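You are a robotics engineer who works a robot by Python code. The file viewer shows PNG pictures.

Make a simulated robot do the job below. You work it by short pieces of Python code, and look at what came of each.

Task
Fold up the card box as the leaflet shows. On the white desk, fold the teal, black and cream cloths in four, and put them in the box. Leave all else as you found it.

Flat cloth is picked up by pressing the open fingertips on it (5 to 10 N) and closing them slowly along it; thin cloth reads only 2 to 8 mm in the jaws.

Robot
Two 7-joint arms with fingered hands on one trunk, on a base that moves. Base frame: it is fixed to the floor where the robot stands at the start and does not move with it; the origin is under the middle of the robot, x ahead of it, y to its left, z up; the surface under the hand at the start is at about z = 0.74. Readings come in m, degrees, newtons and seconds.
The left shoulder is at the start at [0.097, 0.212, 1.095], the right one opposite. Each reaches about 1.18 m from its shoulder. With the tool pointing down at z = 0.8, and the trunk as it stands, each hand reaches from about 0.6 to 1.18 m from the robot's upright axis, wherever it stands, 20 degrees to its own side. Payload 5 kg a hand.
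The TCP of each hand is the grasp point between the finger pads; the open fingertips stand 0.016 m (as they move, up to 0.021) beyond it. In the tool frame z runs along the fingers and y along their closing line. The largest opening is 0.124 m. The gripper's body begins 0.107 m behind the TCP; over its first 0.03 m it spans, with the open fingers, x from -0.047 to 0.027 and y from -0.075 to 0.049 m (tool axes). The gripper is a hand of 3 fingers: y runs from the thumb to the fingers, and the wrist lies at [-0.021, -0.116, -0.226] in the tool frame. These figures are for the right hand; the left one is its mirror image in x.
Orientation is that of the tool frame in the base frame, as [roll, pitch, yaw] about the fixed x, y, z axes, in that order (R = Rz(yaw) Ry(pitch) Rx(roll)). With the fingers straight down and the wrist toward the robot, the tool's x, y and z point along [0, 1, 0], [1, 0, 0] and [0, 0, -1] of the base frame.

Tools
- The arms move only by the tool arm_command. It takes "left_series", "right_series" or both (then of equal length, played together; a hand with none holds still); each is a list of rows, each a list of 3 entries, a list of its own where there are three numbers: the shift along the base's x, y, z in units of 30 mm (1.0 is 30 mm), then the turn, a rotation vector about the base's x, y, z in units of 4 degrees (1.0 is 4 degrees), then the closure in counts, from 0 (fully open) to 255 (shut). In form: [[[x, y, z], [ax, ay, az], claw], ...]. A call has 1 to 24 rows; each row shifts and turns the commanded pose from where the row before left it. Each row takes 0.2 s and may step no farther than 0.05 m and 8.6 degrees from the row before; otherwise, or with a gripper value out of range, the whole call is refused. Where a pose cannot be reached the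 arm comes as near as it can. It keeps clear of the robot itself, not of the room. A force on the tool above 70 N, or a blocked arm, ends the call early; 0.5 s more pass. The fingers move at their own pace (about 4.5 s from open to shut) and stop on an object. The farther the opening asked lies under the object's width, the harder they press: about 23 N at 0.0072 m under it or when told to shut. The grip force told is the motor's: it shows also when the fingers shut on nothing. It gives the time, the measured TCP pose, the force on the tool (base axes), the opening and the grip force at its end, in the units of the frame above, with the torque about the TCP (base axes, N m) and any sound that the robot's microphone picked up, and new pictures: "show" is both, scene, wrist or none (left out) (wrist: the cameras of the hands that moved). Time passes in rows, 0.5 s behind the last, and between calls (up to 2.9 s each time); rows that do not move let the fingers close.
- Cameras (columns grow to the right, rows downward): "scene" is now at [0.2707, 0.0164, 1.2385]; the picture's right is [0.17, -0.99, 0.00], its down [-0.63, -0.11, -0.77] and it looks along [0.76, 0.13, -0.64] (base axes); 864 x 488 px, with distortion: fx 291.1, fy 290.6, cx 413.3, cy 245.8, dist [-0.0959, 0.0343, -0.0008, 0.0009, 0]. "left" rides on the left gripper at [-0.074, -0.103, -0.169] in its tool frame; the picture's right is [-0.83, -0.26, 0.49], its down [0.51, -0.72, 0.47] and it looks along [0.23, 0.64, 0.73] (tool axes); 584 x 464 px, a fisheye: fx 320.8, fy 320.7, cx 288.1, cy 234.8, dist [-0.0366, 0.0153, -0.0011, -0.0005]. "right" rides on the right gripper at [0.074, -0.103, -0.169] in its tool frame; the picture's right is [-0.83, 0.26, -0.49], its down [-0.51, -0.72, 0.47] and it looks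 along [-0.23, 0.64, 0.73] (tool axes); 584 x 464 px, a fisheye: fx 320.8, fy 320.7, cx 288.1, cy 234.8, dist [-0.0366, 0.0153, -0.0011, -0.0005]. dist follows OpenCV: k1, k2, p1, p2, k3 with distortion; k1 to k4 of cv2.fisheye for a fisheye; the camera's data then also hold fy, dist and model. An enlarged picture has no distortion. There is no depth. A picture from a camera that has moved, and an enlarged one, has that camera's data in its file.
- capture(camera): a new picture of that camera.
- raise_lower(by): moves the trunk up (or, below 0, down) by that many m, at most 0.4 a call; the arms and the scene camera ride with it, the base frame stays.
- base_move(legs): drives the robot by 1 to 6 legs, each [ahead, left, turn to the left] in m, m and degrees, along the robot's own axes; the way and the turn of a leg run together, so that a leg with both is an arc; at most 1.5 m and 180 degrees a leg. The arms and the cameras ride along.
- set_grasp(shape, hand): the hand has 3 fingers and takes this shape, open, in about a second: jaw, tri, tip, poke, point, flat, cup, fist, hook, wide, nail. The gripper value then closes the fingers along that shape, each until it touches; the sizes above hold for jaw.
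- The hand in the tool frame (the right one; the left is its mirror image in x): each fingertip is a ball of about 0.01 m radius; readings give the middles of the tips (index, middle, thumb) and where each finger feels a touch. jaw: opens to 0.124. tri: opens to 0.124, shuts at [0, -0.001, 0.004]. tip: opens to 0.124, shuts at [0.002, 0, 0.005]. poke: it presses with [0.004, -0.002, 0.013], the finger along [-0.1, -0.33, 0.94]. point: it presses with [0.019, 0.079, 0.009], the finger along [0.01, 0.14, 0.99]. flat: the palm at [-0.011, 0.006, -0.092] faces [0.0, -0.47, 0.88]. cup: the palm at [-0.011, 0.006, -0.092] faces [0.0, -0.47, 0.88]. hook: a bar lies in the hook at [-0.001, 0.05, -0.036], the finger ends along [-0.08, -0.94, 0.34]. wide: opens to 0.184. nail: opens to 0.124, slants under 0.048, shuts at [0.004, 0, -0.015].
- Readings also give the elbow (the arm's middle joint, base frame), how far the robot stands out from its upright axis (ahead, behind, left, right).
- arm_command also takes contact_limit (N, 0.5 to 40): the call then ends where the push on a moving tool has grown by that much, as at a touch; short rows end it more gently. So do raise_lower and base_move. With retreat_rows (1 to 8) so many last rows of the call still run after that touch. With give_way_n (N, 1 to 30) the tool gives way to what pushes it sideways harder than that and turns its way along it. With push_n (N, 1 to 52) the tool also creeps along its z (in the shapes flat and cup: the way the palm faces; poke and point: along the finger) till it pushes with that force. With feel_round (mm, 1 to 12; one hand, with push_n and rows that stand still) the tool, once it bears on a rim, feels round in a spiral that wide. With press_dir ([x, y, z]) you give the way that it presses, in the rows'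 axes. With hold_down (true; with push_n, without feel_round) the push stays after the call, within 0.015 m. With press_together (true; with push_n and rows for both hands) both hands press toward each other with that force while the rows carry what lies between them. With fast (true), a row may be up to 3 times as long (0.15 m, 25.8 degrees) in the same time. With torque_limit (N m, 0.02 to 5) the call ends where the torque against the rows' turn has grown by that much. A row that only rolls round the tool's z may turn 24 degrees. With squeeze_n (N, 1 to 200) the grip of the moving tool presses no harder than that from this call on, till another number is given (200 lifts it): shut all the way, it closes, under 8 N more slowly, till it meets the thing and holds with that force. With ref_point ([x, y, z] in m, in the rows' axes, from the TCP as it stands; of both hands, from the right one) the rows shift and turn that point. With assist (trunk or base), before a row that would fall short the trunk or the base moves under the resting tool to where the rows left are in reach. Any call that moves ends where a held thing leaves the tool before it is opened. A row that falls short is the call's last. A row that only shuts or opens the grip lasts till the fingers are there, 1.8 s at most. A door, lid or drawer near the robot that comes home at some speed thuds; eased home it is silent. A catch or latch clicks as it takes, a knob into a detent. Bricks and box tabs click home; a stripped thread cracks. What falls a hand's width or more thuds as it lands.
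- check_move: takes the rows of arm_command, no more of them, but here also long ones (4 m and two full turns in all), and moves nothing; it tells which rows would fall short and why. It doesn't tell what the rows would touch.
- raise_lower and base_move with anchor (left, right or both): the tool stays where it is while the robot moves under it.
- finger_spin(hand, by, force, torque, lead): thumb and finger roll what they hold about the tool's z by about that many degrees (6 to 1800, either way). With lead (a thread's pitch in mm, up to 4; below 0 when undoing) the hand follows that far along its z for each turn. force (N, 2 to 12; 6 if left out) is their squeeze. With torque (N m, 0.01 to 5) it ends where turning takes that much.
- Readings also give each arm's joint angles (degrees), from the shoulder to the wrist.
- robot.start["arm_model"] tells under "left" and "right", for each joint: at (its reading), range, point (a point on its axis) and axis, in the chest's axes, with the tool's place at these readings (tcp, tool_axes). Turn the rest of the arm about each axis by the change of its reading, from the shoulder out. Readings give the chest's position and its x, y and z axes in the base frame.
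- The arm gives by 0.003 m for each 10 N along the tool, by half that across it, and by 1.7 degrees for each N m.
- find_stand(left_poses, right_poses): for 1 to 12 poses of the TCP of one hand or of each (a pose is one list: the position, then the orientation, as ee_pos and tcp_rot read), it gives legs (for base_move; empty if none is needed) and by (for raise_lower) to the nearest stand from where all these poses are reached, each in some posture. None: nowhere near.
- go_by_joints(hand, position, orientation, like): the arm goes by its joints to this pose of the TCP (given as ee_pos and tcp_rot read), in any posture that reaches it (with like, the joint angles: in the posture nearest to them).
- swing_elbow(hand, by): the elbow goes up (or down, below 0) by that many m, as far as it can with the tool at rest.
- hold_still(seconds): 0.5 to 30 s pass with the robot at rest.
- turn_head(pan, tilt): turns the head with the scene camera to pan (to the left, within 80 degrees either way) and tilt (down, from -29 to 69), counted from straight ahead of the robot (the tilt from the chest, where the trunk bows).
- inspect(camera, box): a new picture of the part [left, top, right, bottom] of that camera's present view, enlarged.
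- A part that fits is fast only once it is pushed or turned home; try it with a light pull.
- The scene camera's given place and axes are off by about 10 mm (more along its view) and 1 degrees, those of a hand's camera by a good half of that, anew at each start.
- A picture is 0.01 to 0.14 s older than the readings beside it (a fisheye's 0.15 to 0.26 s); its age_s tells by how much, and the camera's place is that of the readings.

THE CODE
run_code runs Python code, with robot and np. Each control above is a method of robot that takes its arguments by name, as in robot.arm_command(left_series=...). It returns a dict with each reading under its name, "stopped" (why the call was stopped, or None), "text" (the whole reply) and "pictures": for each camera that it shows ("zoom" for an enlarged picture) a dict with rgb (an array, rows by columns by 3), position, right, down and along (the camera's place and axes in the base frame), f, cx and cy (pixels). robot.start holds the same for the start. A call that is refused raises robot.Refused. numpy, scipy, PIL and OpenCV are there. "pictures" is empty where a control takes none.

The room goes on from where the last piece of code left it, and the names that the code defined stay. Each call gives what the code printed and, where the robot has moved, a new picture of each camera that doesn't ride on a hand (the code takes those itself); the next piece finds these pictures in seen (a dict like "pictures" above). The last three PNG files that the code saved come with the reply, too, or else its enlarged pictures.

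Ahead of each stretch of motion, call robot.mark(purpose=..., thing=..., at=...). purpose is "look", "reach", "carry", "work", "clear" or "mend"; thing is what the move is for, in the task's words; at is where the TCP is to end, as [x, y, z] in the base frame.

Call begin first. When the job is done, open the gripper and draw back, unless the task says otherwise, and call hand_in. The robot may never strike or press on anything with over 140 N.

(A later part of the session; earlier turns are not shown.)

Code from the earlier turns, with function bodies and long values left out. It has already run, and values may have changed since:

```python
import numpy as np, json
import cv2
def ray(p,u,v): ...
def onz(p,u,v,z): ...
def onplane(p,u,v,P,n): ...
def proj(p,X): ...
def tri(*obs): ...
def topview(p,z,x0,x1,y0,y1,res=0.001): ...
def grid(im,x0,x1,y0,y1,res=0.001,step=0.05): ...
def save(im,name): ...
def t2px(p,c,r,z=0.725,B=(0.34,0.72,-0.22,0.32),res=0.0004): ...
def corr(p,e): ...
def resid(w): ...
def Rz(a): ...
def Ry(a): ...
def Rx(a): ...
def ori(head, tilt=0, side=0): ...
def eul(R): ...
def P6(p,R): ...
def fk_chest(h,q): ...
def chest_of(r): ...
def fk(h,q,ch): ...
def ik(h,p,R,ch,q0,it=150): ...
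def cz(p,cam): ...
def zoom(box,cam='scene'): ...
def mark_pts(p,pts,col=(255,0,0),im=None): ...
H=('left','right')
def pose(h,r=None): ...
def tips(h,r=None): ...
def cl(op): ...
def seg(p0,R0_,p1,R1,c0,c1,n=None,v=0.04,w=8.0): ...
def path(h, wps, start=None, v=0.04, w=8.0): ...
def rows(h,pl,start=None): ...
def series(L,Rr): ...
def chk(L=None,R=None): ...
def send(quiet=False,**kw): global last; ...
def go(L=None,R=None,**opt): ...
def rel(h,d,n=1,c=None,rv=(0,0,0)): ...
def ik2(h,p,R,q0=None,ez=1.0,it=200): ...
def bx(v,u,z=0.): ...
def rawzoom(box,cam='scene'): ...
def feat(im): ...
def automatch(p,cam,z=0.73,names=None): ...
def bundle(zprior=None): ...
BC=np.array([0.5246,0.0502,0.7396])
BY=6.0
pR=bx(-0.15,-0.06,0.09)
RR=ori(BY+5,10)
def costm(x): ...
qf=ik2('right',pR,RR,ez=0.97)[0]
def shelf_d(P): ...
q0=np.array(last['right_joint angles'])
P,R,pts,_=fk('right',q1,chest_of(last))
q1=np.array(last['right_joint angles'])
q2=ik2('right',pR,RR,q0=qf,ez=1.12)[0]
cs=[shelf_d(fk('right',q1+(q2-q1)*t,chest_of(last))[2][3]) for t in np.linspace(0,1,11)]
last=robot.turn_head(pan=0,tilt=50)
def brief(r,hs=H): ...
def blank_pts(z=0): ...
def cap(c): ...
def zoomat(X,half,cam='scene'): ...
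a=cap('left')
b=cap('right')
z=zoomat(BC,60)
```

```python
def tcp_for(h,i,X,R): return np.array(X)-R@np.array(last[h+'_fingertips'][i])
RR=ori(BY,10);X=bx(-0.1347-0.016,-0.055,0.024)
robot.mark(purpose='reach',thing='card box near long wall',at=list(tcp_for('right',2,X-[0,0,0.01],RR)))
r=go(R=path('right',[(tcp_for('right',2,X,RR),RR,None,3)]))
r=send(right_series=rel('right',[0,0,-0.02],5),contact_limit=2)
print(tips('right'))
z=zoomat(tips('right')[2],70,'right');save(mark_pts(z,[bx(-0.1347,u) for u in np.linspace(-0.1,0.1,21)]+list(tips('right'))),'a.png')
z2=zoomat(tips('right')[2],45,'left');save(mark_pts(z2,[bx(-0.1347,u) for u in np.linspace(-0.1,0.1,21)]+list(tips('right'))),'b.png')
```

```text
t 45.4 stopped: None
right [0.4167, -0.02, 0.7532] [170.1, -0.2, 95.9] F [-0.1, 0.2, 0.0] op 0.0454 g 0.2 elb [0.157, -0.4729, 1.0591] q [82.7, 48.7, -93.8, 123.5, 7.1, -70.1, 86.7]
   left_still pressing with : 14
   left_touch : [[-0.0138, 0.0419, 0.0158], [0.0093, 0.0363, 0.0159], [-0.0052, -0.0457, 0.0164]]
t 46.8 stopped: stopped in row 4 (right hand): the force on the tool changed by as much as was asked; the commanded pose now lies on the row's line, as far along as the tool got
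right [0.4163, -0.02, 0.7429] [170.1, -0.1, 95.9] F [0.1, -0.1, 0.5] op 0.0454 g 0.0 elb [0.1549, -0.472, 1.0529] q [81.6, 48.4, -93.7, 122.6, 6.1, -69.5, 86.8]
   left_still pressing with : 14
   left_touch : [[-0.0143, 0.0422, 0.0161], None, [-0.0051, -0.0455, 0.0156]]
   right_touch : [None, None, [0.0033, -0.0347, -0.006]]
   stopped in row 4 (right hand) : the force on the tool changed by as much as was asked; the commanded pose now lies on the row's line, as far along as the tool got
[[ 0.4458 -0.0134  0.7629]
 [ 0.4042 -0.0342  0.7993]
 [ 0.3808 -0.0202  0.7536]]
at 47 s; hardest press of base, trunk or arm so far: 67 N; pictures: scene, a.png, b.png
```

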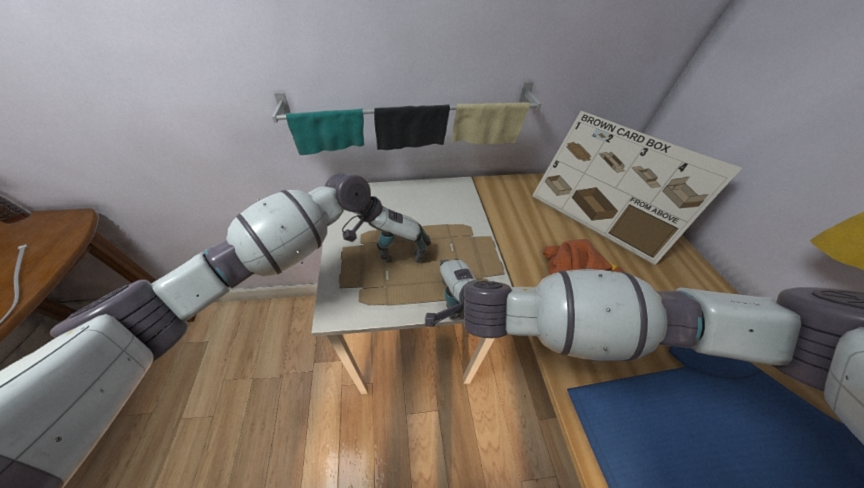

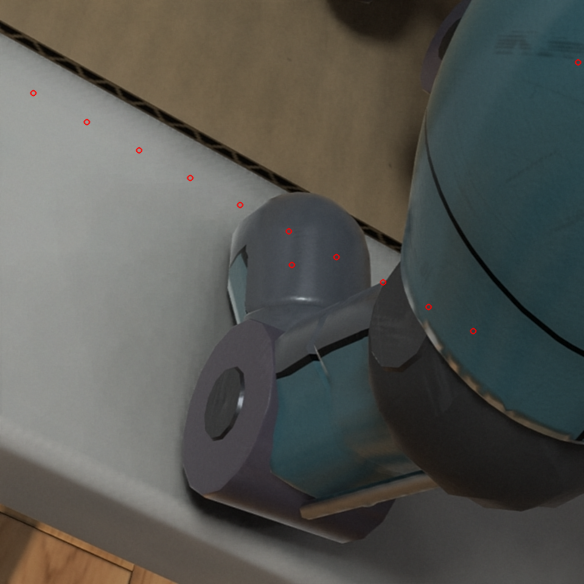

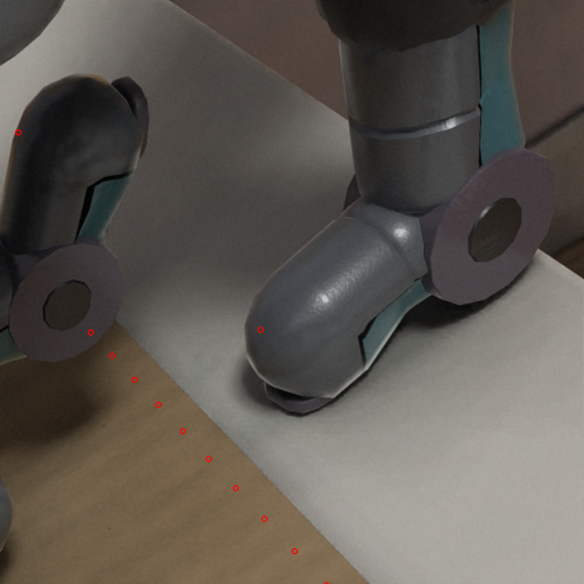

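```python
def tob(X): return Rz(-BY)@(np.array(X)-BC)
U=Rz(BY)@np.array([0,1,0]);V=Rz(BY)@np.array([1,0,0])
t=tips('right')[2];print('thumb',tob(t))
for du in (0,0.005):
    ball=onplane(z2,305,338,t+U*du,U);kn=onplane(z2,495,228,t+U*(0.0125+du),U);nail=onplane(z2,268,398,t+U*du,U);kb=onplane(z2,470,303,t+U*(0.0125+du),U)
    print(tob(ball),tob(kn),tob(nail),tob(kb))
print('edge by left cam',tob(onz(z2,240,450,0.7385)),' by right cam',tob(onz(z,200,126,0.7447)),tob(onz(z,200,137,0.7429)),tob(onz(z,390,238,0.7447)))
```

```text
thumb [-0.1504 -0.055   0.014 ]
[-0.1572 -0.055   0.0071] [-0.1841 -0.0425  0.0158] [-0.1488 -0.055   0.0001] [-0.1789 -0.0425  0.0052]
[-0.1553 -0.05    0.0113] [-0.1815 -0.0375  0.02  ] [-0.1471 -0.05    0.0045] [-0.1763 -0.0375  0.0097]
edge by left cam [-0.1398 -0.0487 -0.0011]  by right cam [-0.1282 -0.0373  0.0051] [-0.1288 -0.0385  0.0033] [-0.1295 -0.0772  0.0051]
at 47 s; hardest press of base, trunk or arm so far: 67 N; pictures: none, as the robot has not moved
```

```python
robot.mark(purpose='work',thing='card box near long wall',at=list(pose('right')[0]+V*0.02))
t=tips('right')[2];RR=ori(BY,3)
r=go(R=path('right',[(tcp_for('right',2,t+V*0.006+[0,0,0.002],RR),RR,None,2)]))
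r=send(right_series=rel('right',[0,0,0],2)+rel('right',V*0.012,6),push_n=2.5)
print(tob(tips('right')[2]),tob(tips('right')[0]),last['right_fingertips'])
z2=zoomat(tips('right')[2],35,'left');save(z2['rgb'],'b.png')
z=zoomat(tips('right')[2],70,'right');save(z['rgb'],'a.png')
```

```text
t 47.5 stopped: None
right [0.42, -0.0197, 0.7406] [176.9, -0.1, 96.0] F [0.3, 0.1, 1.7] op 0.0458 g 0.0 elb [0.1677, -0.4658, 1.0631] q [84.0, 47.4, -92.8, 120.3, 16.8, -69.1, 82.4]
   left_still pressing with : 14
   left_touch : [[-0.0142, 0.0429, 0.0159], None, [-0.0051, -0.0453, 0.0163]]
   right_touch : [[0.0085, 0.0285, -0.0035], None, None]
t 49.4 stopped: None
right [0.4307, -0.0188, 0.7412] [176.8, -0.1, 96.0] F [-6.2, -2.4, 3.9] op 0.047 g 0.1 elb [0.171, -0.4629, 1.062] q [84.2, 46.9, -92.3, 119.0, 17.5, -68.4, 81.7]
   left_still pressing with : 14
   left_touch : [[-0.0131, 0.0413, 0.0156], None, [-0.005, -0.0471, 0.0156]]
   right_touch : [[0.008, 0.0274, -0.0036], None, [-0.0026, -0.0269, -0.0048]]
[-0.1363 -0.0567  0.0153] [-0.0686 -0.0554  0.0171] [[0.0034, 0.0328, -0.0137], [-0.0128, -0.0036, -0.0579], [0.0021, -0.0349, -0.0157]]
at 49 s; hardest press of base, trunk or arm so far: 67 N; pictures: scene, b.png, a.png
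```

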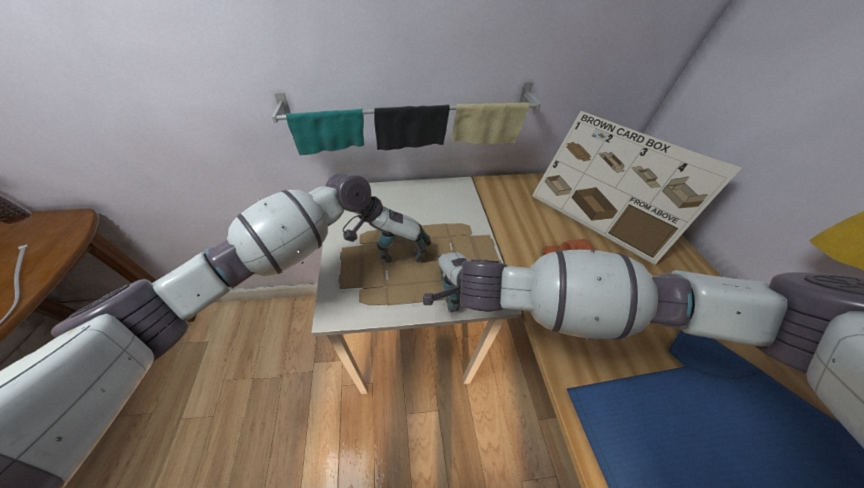

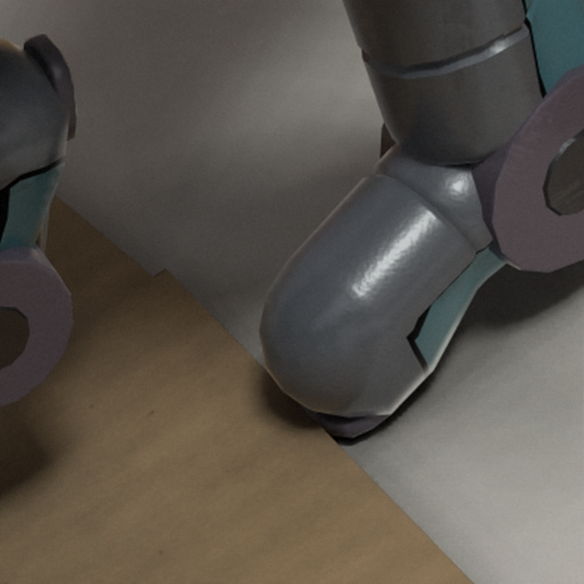

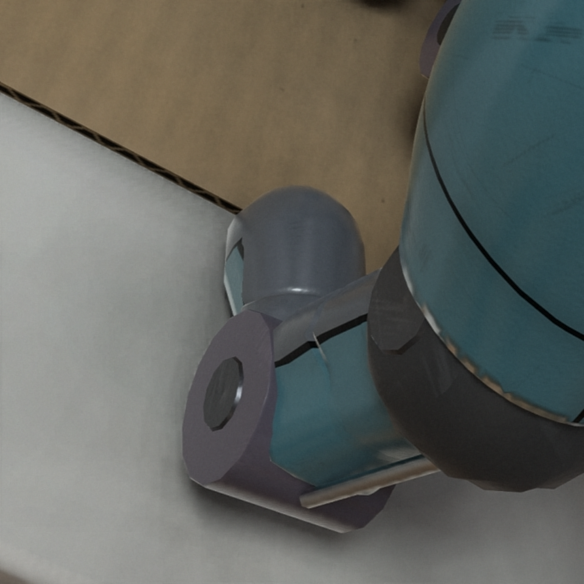

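```python
def arc_rows(h,dirv,r,a0,a1,n,c=None,dr=0):
    A=np.radians(np.linspace(a0,a1,n+1));rs=r+np.linspace(0,dr,n+1)
    P=[-dirv*q*np.cos(a)+np.array([0,0,q*np.sin(a)]) for a,q in zip(A,rs)]
    return [rel(h,P[i+1]-P[i],1,c)[0] for i in range(n)]
robot.mark(purpose='work',thing='card box near long wall',at=list(pose('right')[0]+V*0.006+[0,0,0.025]))
r=send(right_series=arc_rows('right',V,0.0585,0,25,7))
print(tob(tips('right')[2]),last['right_fingertips'])
z2=zoomat(tips('right')[2],90,'left');save(z2['rgb'],'b.png')
save(cap('right')['rgb'],'a.png')
```

```text
t 51.7 stopped: None
right [0.4385, -0.0175, 0.7648] [176.9, -0.1, 96.0] F [-0.1, 0.1, 0.1] op 0.0447 g 0.0 elb [0.176, -0.4642, 1.072] q [85.7, 47.1, -90.8, 120.0, 20.2, -69.7, 80.1]
   left_still pressing with : 14
   left_touch : [[-0.0143, 0.0422, 0.0157], None, [-0.0055, -0.0452, 0.0161]]
[-0.1271 -0.0553  0.0404] [[0.0034, 0.0328, -0.0137], [-0.0128, -0.0036, -0.0579], [0.0031, -0.0335, -0.017]]
at 52 s; hardest press of base, trunk or arm so far: 67 N; pictures: scene, b.png, a.png
```

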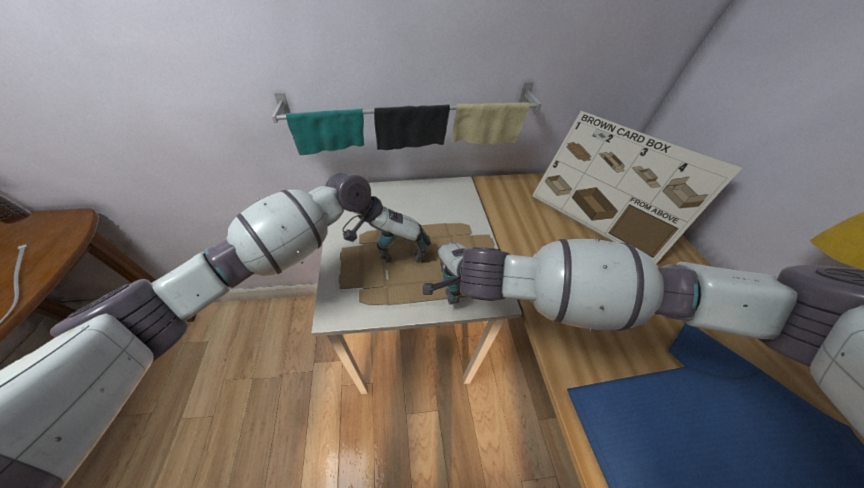

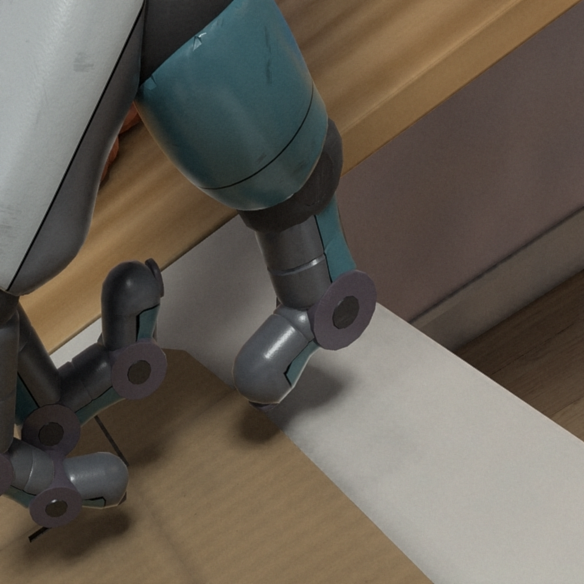

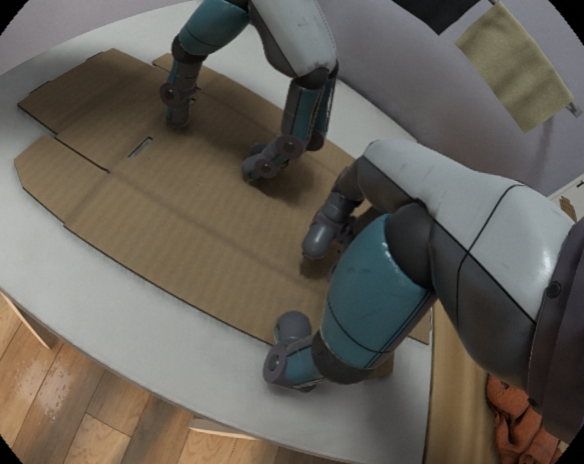

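```python
a2=cap('left')
save(np.hstack([a['rgb'],a2['rgb']]),'a.png')
z=zoomat(bx(-0.1347,0.05),70,'right');save(mark_pts(z,[bx(-0.1287,u,0.005) for u in np.linspace(-0.1,0.1,21)]),'b.png')
z=zoomat(bx(-0.1347,0.05),25);save(mark_pts(z,blank_pts()),'c.png')
```

```text
at 52 s; hardest press of base, trunk or arm so far: 67 N; pictures: a.png, b.png, c.png
```

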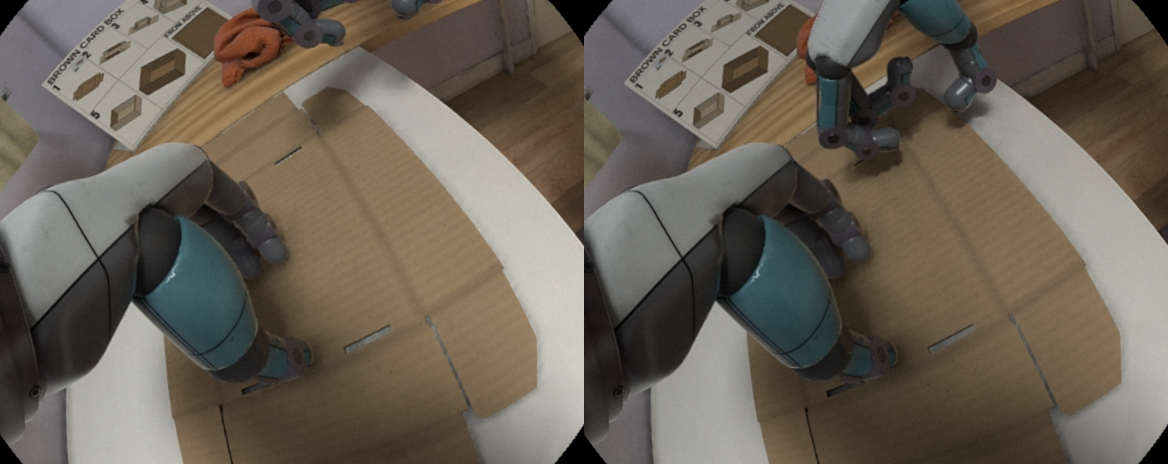

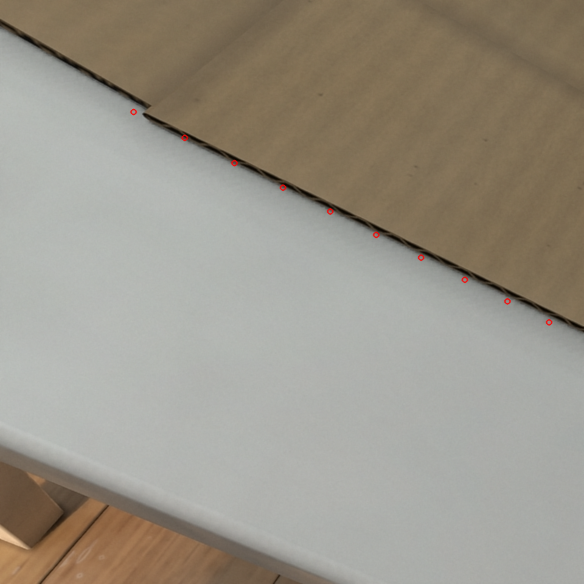

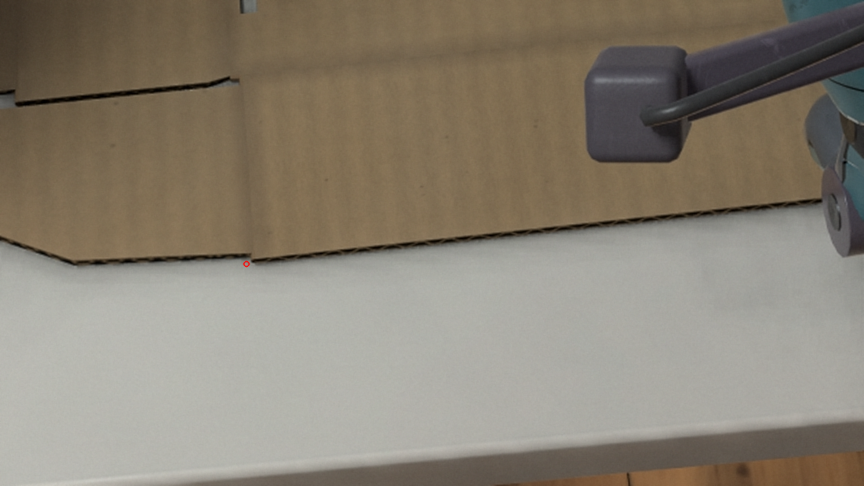

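```python
z2=zoomat(tips('right')[2]+[0,0,-0.005],30,'left');save(cv2.convertScaleAbs(z2['rgb'],alpha=1.8),'a.png')
z3=zoomat(tips('right')[1]+[0,0,-0.005],30,'left');save(cv2.convertScaleAbs(z3['rgb'],alpha=2.2),'b.png')
z=zoomat(tips('left')[2],30,'right');save(cv2.convertScaleAbs(z['rgb'],alpha=2.2),'c.png')
print(z2['f'],z2['position'],ray(z2,292,292)[1],z3['f'],ray(z3,292,292)[1])
```

```text
2178.6 [0.4314 0.1998 0.9268] [-0.1107 -0.819  -0.563 ] 2178.6 [ 0.0012 -0.9063 -0.4227]
at 52 s; hardest press of base, trunk or arm so far: 67 N; pictures: a.png, b.png, c.png
```

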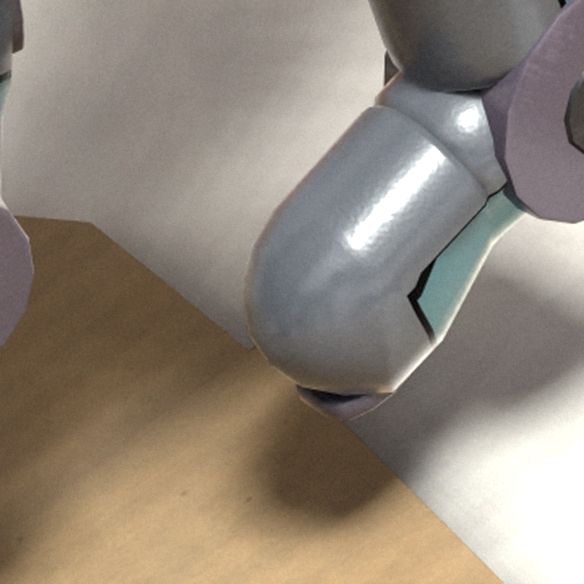

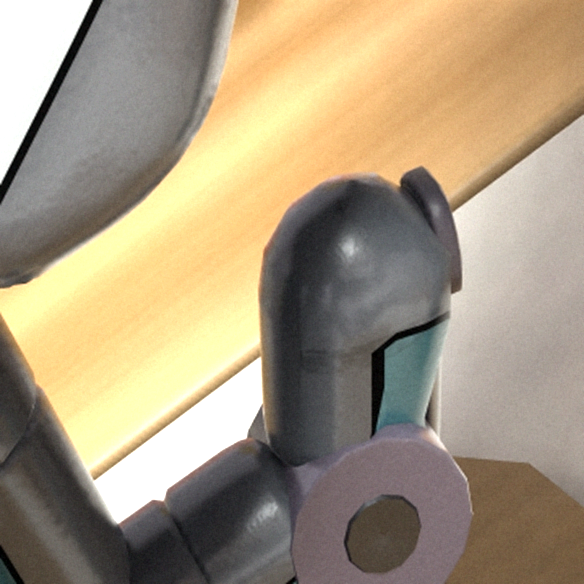

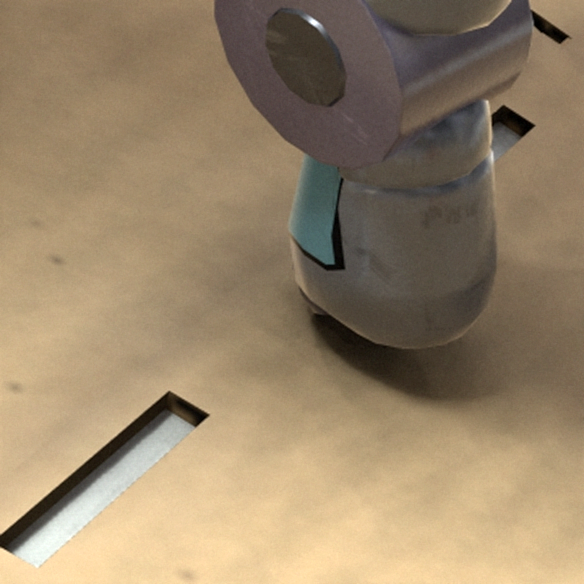

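```python
robot.mark(purpose='mend',thing='card box near long wall',at=list(bx(-0.1,-0.055,0.003)))
RR=ori(BY,5);p,_=pose('right')
r=go(R=path('right',[(bx(-0.108,-0.055,0.018),RR,cl(0.062),3),(None,None,None,1)]))
print(tob(tips('right')[2]),tob(tips('right')[0]),last['right_fingertips'])
d=bx(-0.142,-0.055,0)-tips('right')[2];d[2]=-0.006
r=send(right_series=rel('right',d,1)+rel('right',[0,0,-0.018],6),contact_limit=2)
print(tob(tips('right')[2]),tob(tips('right')[0]),last['right_fingertips'])
```

```text
t 52.9 stopped: None
right [0.4228, -0.0159, 0.7573] [175.1, 0.1, 96.0] F [0.0, 0.0, 0.2] op 0.0615 g 0.0 elb [0.1691, -0.4661, 1.065] q [84.5, 47.5, -92.2, 121.9, 15.6, -70.6, 82.7]
   left_still pressing with : 14
   left_touch : [[-0.0135, 0.0423, 0.0168], None, [-0.0051, -0.0458, 0.0162]]
[-0.1507 -0.054   0.0186] [-0.0682 -0.0544  0.024 ] [[0.0007, 0.0403, -0.0029], [-0.0128, -0.0036, -0.0579], [0.0011, -0.0423, -0.0045]]
t 53.9 stopped: stopped in row 2 (right hand): the force on the tool changed by as much as was asked; the commanded pose now lies on the row's line, as far along as the tool got
right [0.4262, -0.0158, 0.7551] [175.2, 0.1, 96.0] F [0.1, 0.0, 1.1] op 0.0615 g 0.1 elb [0.17, -0.4651, 1.0631] q [84.3, 47.3, -91.9, 121.2, 15.8, -70.3, 82.4]
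   left_still pressing with : 14
   left_touch : [[-0.0138, 0.0419, 0.0159], None, [-0.0052, -0.0459, 0.0165]]
   right_touch : [None, None, [-0.0039, -0.0407, 0.0092]]
   stopped in row 2 (right hand) : the force on the tool changed by as much as was asked; the commanded pose now lies on the row's line, as far along as the tool got
[-0.1473 -0.0543  0.0164] [-0.0653 -0.0541  0.0218] [[0.0012, 0.0399, -0.003], [-0.0128, -0.0036, -0.0579], [0.0011, -0.0423, -0.0045]]
at 54 s; hardest press of base, trunk or arm so far: 67 N; pictures: scene
```

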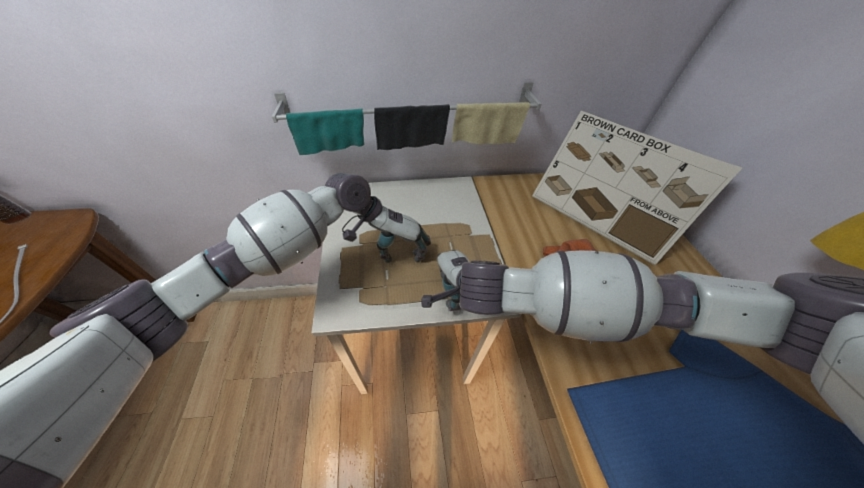

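```python
r=send(right_series=rel('right',[0,0,0],1)+rel('right',V*0.024,12),push_n=3,contact_limit=10)
print(tob(tips('right')[2]),tob(tips('right')[0]),last['right_fingertips'])
z2=zoomat(tips('right')[2]+[0,0,-0.005],30,'left');save(cv2.convertScaleAbs(z2['rgb'],alpha=1.5),'b.png')
z=zoomat(tips('right')[2],70,'right');save(z['rgb'],'a.png')
```

```text
t 57.0 stopped: None
right [0.4478, -0.0143, 0.7565] [175.6, 0.2, 96.1] F [-6.7, -2.5, 3.9] op 0.0624 g 0.0 elb [0.1779, -0.4579, 1.0652] q [85.0, 46.2, -90.8, 118.3, 18.1, -68.9, 80.4]
   left_still pressing with : 14
   left_touch : [[-0.0134, 0.0427, 0.0166], None, [-0.0052, -0.0461, 0.0159]]
   right_touch : [None, None, [-0.001, -0.0448, 0.0078]]
[-0.1275 -0.0551  0.0177] [-0.0436 -0.0548  0.0229] [[0.0012, 0.0399, -0.003], [-0.0128, -0.0036, -0.0579], [0.0011, -0.0442, -0.0042]]
at 57 s; hardest press of base, trunk or arm so far: 67 N; pictures: scene, b.png, a.png
```

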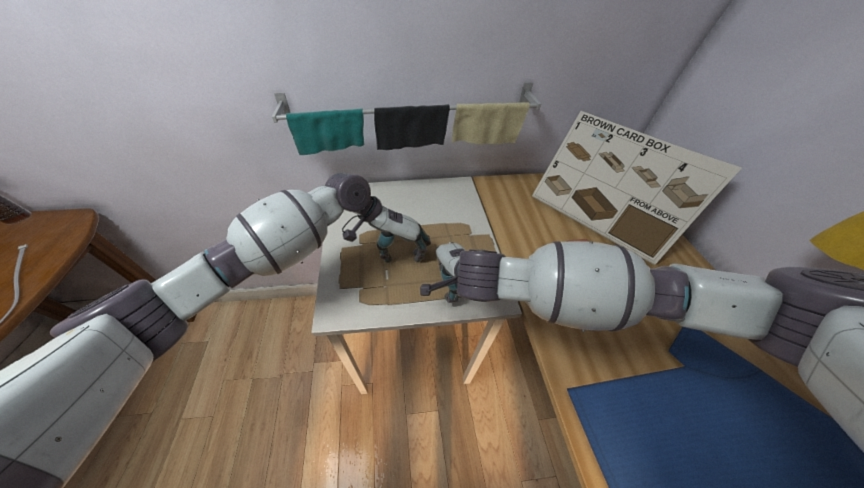

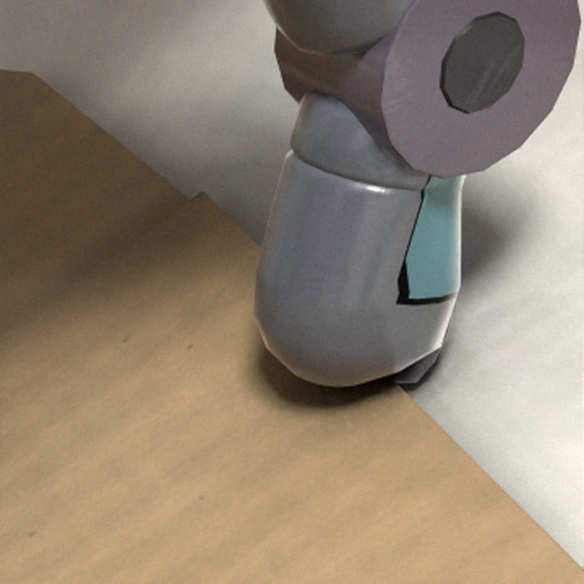

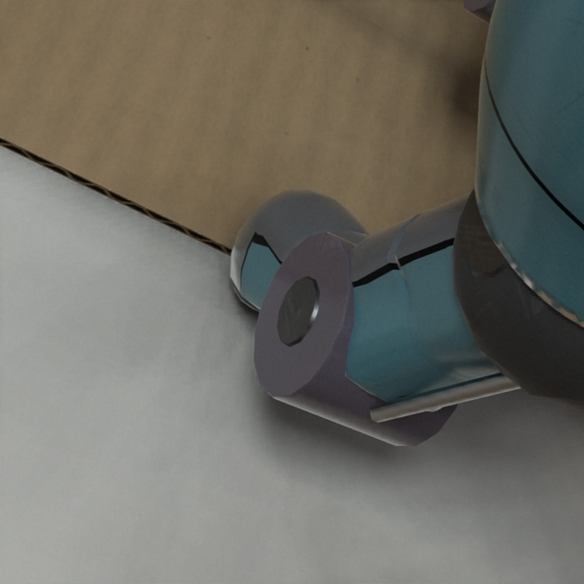

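```python
r=send(right_series=rel('right',V*0.002,1)+arc_rows('right',V,0.0585,0,4,4)+arc_rows('right',V,0.0585,4,13,4))
print(tob(tips('right')[2]),last['right_fingertips'])
z2=zoomat(tips('right')[2]+[0,0,-0.005],45,'left');save(cv2.convertScaleAbs(z2['rgb'],alpha=1.3),'b.png')
z=zoomat(tips('right')[2],130,'right');save(z['rgb'],'a.png')
```

```text
t 59.3 stopped: None
right [0.4535, -0.0131, 0.7685] [175.1, 0.1, 96.0] F [-0.1, 0.0, 0.1] op 0.0613 g 0.0 elb [0.179, -0.459, 1.068] q [85.5, 46.2, -90.0, 118.7, 18.7, -69.5, 80.0]
   left_still pressing with : 14
   left_touch : [[-0.0136, 0.0424, 0.0162], None, [-0.0056, -0.0452, 0.0162]]
[-0.1197 -0.0549  0.0303] [[0.0012, 0.0399, -0.003], [-0.0128, -0.0036, -0.0579], [0.0006, -0.0421, -0.005]]
at 59 s; hardest press of base, trunk or arm so far: 67 N; pictures: scene, b.png, a.png
```

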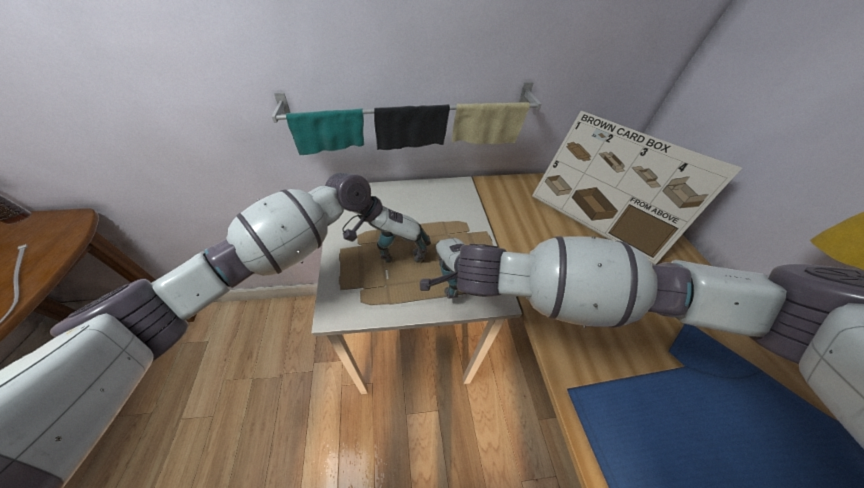

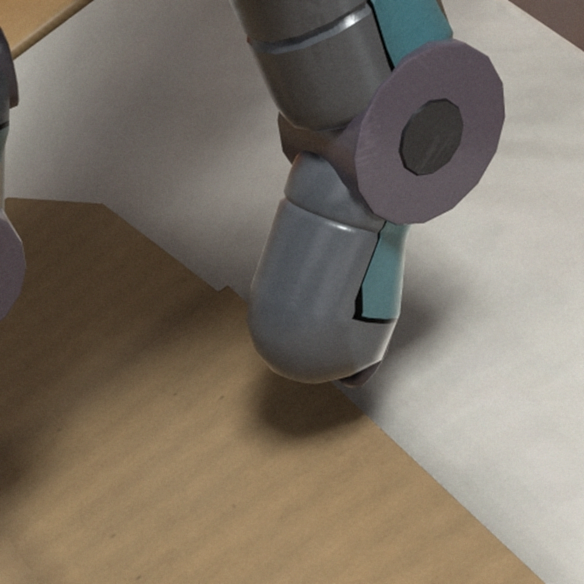

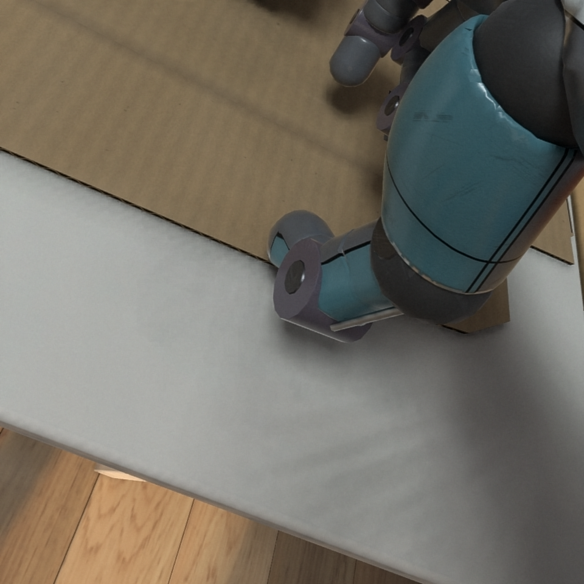

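```python
B2=(0.25,0.72,-0.24,0.36)
zs=zoom([300,195,530,345]);rc=zoom([0,40,440,464],'right')
save(grid(topview(zs,0.738,*B2,0.0006),*B2,0.0006),'a.png');save(grid(topview(cap('right'),0.743,*B2,0.0006),*B2,0.0006),'b.png')
```

```text
at 59 s; hardest press of base, trunk or arm so far: 67 N; pictures: a.png, b.png
```

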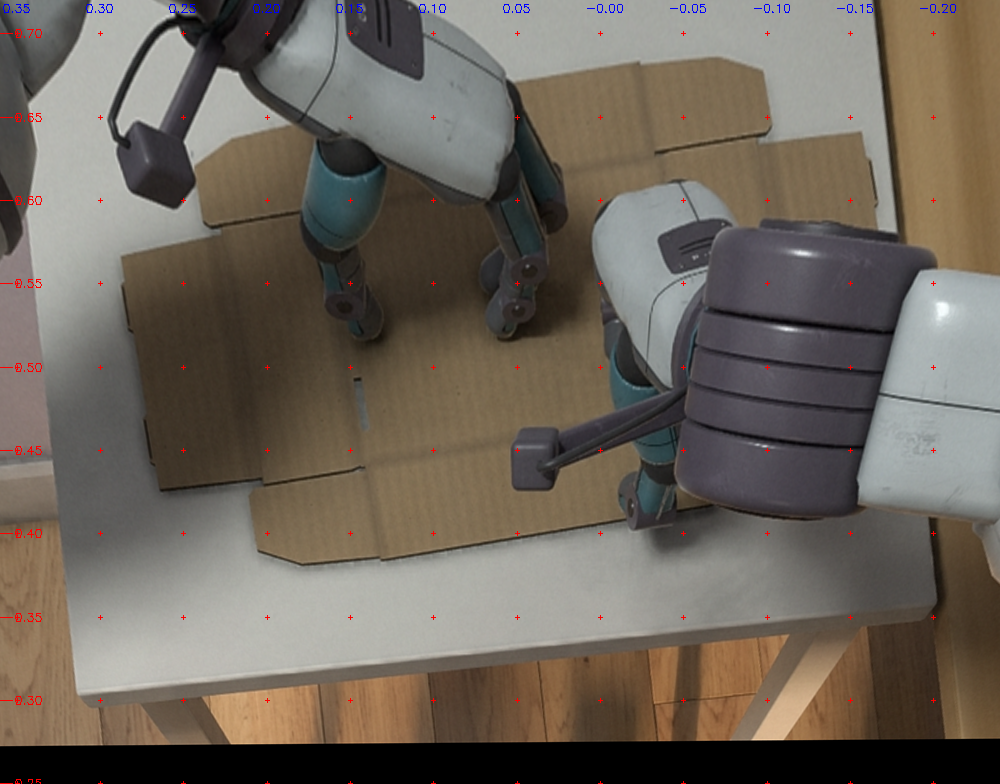

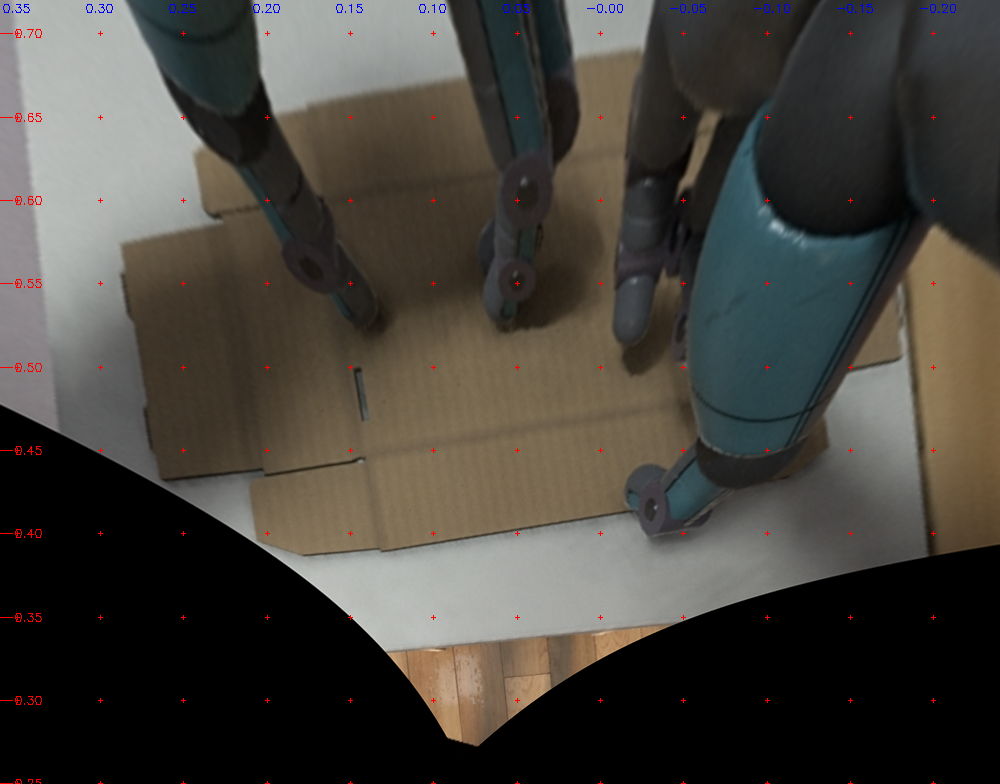

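```python
DY=5.9;Vd=Rz(DY)@np.array([1.,0,0]);Ud=Rz(DY)@np.array([0,1.,0])
TH=np.array([0.0035,-0.033,-0.0166])
RR=ori(DY+5,35);X=np.array([0.3175,-0.015,0.726])
Rp=path('right',[(X+[0.005,0,0.04]-ori(DY+4,28)@TH,ori(DY+4,28),cl(0.045),4),(X-RR@TH,RR,None,3)])
chk(R=Rp)
robot.mark(purpose='reach',thing='card box near long wall',at=list(X-RR@TH))
r=go(R=Rp);print(tips('right'))
save(cap('right')['rgb'],'a.png')
```

```text
7 rows: every row is in reach
right fingertips at the last pose, as now bent (base frame): [[0.385, -0.005, 0.757], [0.321, -0.031, 0.776], [0.317, -0.017, 0.711]]
t 61.2 stopped: None
right [0.3544, -0.0116, 0.7312] [144.9, 0.1, 100.9] F [-0.1, 0.0, 0.0] op 0.0454 g 0.0 elb [0.0819, -0.488, 0.9981] q [66.9, 51.2, -98.2, 125.7, -40.6, -70.6, 100.9]
   left_still pressing with : 14
   left_touch : [[-0.0138, 0.0427, 0.016], None, [-0.0045, -0.0446, 0.0159]]
[[ 0.3708 -0.0057  0.7617]
 [ 0.3212 -0.0309  0.7765]
 [ 0.3177 -0.0155  0.7263]]
at 61 s; hardest press of base, trunk or arm so far: 67 N; pictures: scene, a.png
```

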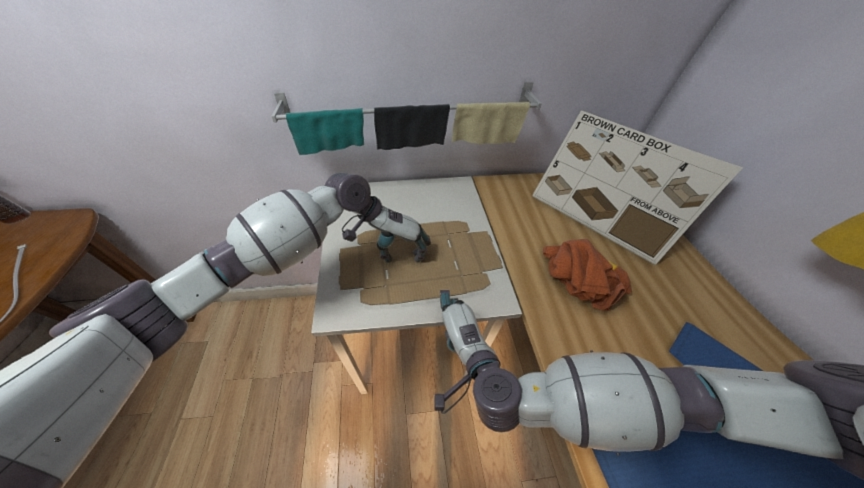

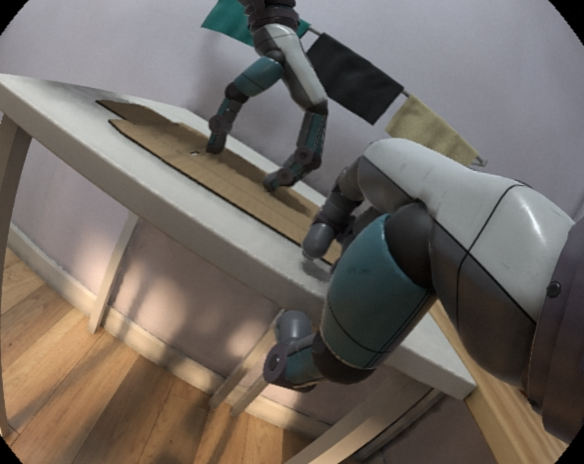

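```python
def fit_blank(obs,z=0.7385):
    # obs: (pic,u,v,(vb,ub))
    W=np.array([onz(p,u,v,z)[:2] for p,u,v,_ in obs]);M=np.array([o[3] for o in obs],float)
    w=W-W.mean(0);m=M-M.mean(0);a=np.arctan2(np.sum(m[:,0]*w[:,1]-m[:,1]*w[:,0]),np.sum(m*w))
    R=Rz(np.degrees(a))[:2,:2];c=W.mean(0)-R@M.mean(0);print('fit',c,np.degrees(a),'res mm',np.round(1000*np.linalg.norm(W-(c+M@R.T),axis=1),1))
    return np.array([c[0],c[1],z]),np.degrees(a)
BC=np.array([0.5332,0.0542,0.7385]);BY=9.4
C1=np.array([0.4255,0.058,0.7385])
p,R=pose('left');p1=C1+Rz(DY-BY)@(p-BC);d=p1-p;d[2]=0;print(d)
robot.mark(purpose='work',thing='card box',at=list(p+d))
r=send(left_series=rel('left',d*0.5,4,rv=(0,0,(DY-BY)/2)),push_n=7)
BC=(BC+C1)/2;BY=(BY+DY)/2
z=zoomat(BC,65);save(mark_pts(z,blank_pts()),'a.png')
z2=zoomat(tips('right')[0],60,'left');save(z2['rgb'],'b.png')
```

```text
[-0.1049  0.0045  0.    ]
t 62.5 stopped: None
left [0.4684, 0.1031, 0.7535] [-179.9, -0.4, 4.9] F [1.5, 0.6, 7.0] op 0.0561 g 2.4 elb [0.176, 0.5432, 0.981] q [72.4, 36.3, -61.9, 96.5, 78.2, -62.3, -39.6]
   left_touch : [[-0.0138, 0.0399, 0.0154], None, [-0.0028, -0.0389, 0.0162]]
at 63 s; hardest press of base, trunk or arm so far: 67 N; pictures: scene, a.png, b.png
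```

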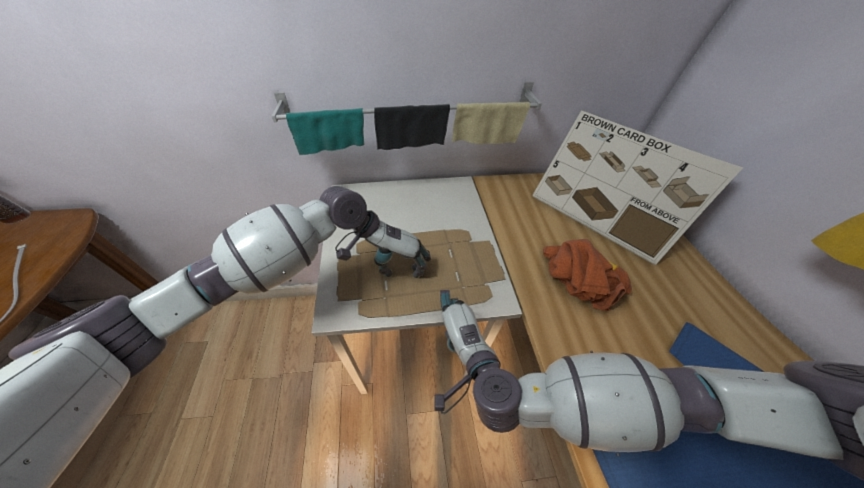

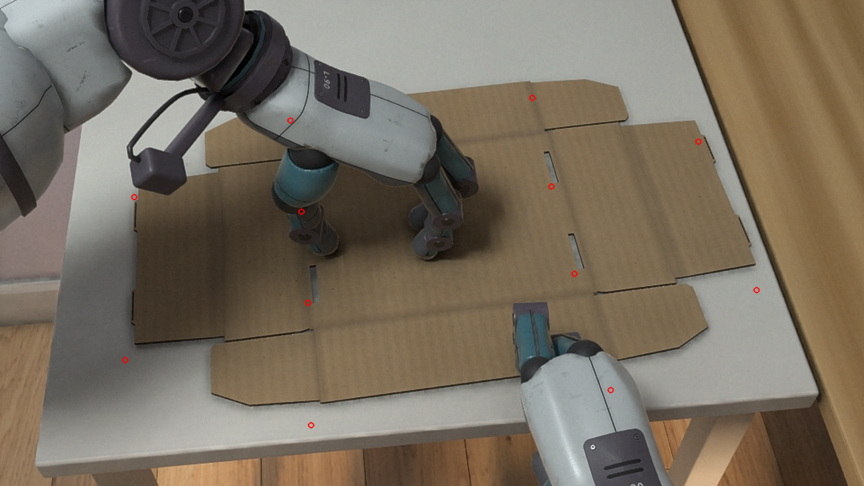

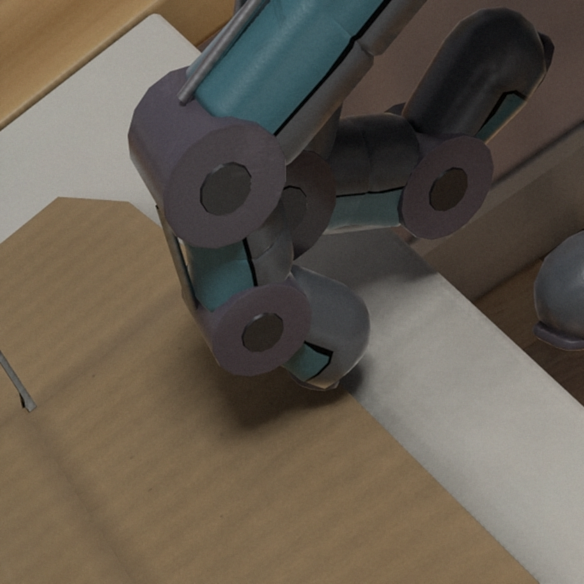

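```python
BC,BY=fit_blank([(z,321,402,(-0.1347,0.101)),(z,530,81,(0.1347,-0.101)),(z,134,343,(-0.0708,0.2248)),(z,695,120,(0.0708,-0.2248)),(z,754,264,(-0.0708,-0.2248))])
print(tob(pose('left')[0]))
d=(C1-BC)*1.15;d[2]=0;print(d)
r=send(left_series=rel('left',d,10,rv=(0,0,-2)),push_n=7)
z=zoomat(C1,68);BC0=BC;BC=C1.copy();save(mark_pts(z,blank_pts()),'a.png')
save(cap('right')['rgb'],'b.png')
```

```text
fit [0.497  0.0535] 8.804975395176461 res mm [0.4 0.5 0.7 1.1 0.5]
[-0.0207  0.0534  0.015 ]
[-0.0822  0.0052  0.    ]
t 63.4 stopped: stopped in row 2 (left hand): the held thing left the tool; the commanded pose is now the measured one
left [0.467, 0.1016, 0.7542] [-179.8, -0.3, 4.8] F [-0.2, 0.1, 0.3] op 0.0607 g 0.1 elb [0.176, 0.5432, 0.981] q [72.3, 36.3, -61.8, 96.9, 78.0, -62.5, -39.3]
   stopped in row 2 (left hand) : the held thing left the tool; the commanded pose is now the measured one
at 63 s; hardest press of base, trunk or arm so far: 67 N; pictures: scene, a.png, b.png
```

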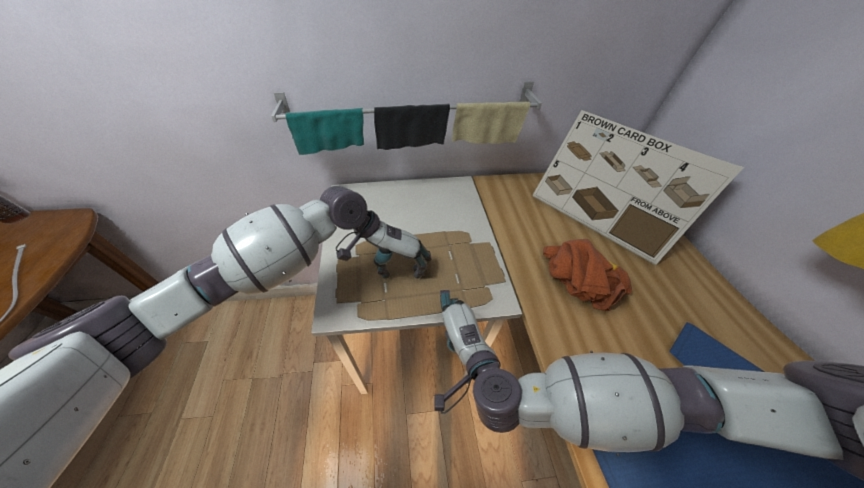

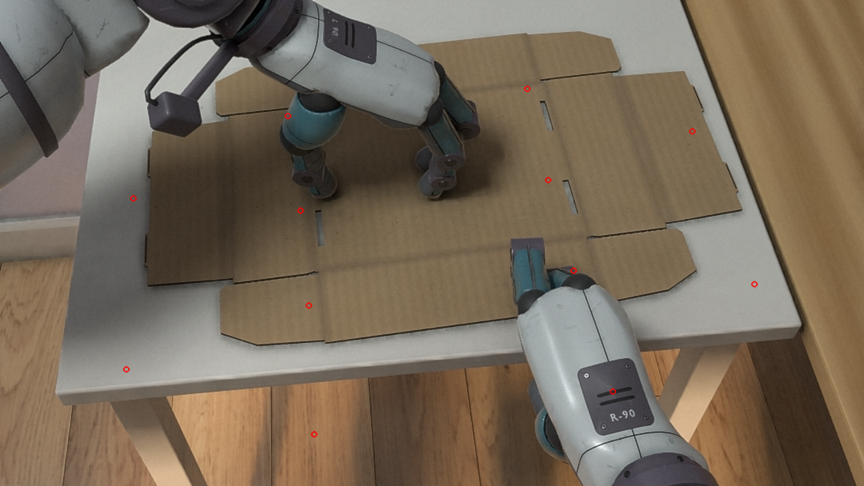

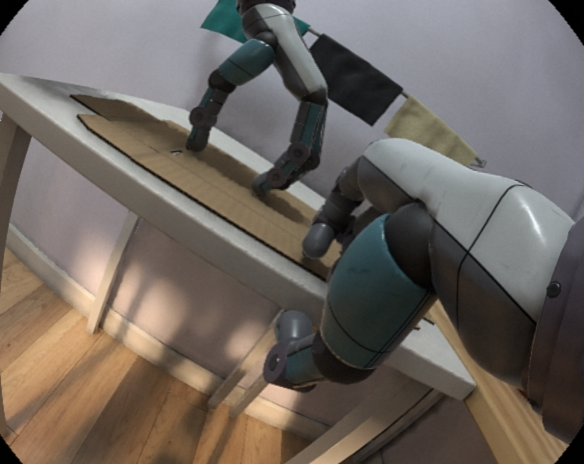

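```python
BC,BY=fit_blank([(z,326,342,(-0.1347,0.101)),(z,527,33,(0.1347,-0.101)),(z,148,284,(-0.0708,0.2248)),(z,685,70,(0.0708,-0.2248)),(z,741,209,(-0.0708,-0.2248))])
robot.mark(purpose='mend',thing='card box',at=list(C1+[0.01,0.045,0.015]))
pl=bx(0.012,0.045,0.0155);p,R=pose('left')
r=go(L=path('left',[((p+pl)/2+[0,0,0.005],None,cl(0.068),1),(pl+[0,0,0.001],ori(BY-90,0),None,2)]))
d=(C1-BC)*1.03;d[2]=0;print(d)
robot.mark(purpose='work',thing='card box',at=list(pl+d))
r=send(left_series=rel('left',[0,0,0],4)+rel('left',d,8,rv=(0,0,DY-BY)),push_n=8)
z=zoomat(C1,68);BC=C1.copy();BY=DY;save(mark_pts(z,blank_pts()),'a.png')
save(cap('right')['rgb'],'b.png')
```

```text
fit [0.4905 0.0539] 8.718754478019845 res mm [0.1 0.8 0.4 1.5 0.6]
t 65.1 stopped: None
left [0.494, 0.1, 0.755] [-179.8, -0.2, 8.6] F [0.1, 0.1, 0.1] op 0.0672 g 0.0 elb [0.1849, 0.531, 0.9811] q [73.1, 34.6, -61.2, 93.5, 76.9, -62.0, -37.2]
[-0.067   0.0042  0.    ]
t 68.0 stopped: None
left [0.4282, 0.1034, 0.754] [180.0, -0.2, 5.6] F [1.8, 0.8, 10.3] op 0.0676 g 0.1 elb [0.154, 0.5611, 0.9751] q [69.4, 38.8, -61.4, 103.0, 75.2, -61.7, -35.0]
   left_touch : [[-0.0134, 0.0457, 0.0148], None, [-0.0047, -0.0508, 0.0157]]
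at 68 s; hardest press of base, trunk or arm so far: 67 N; pictures: scene, a.png, b.png
```

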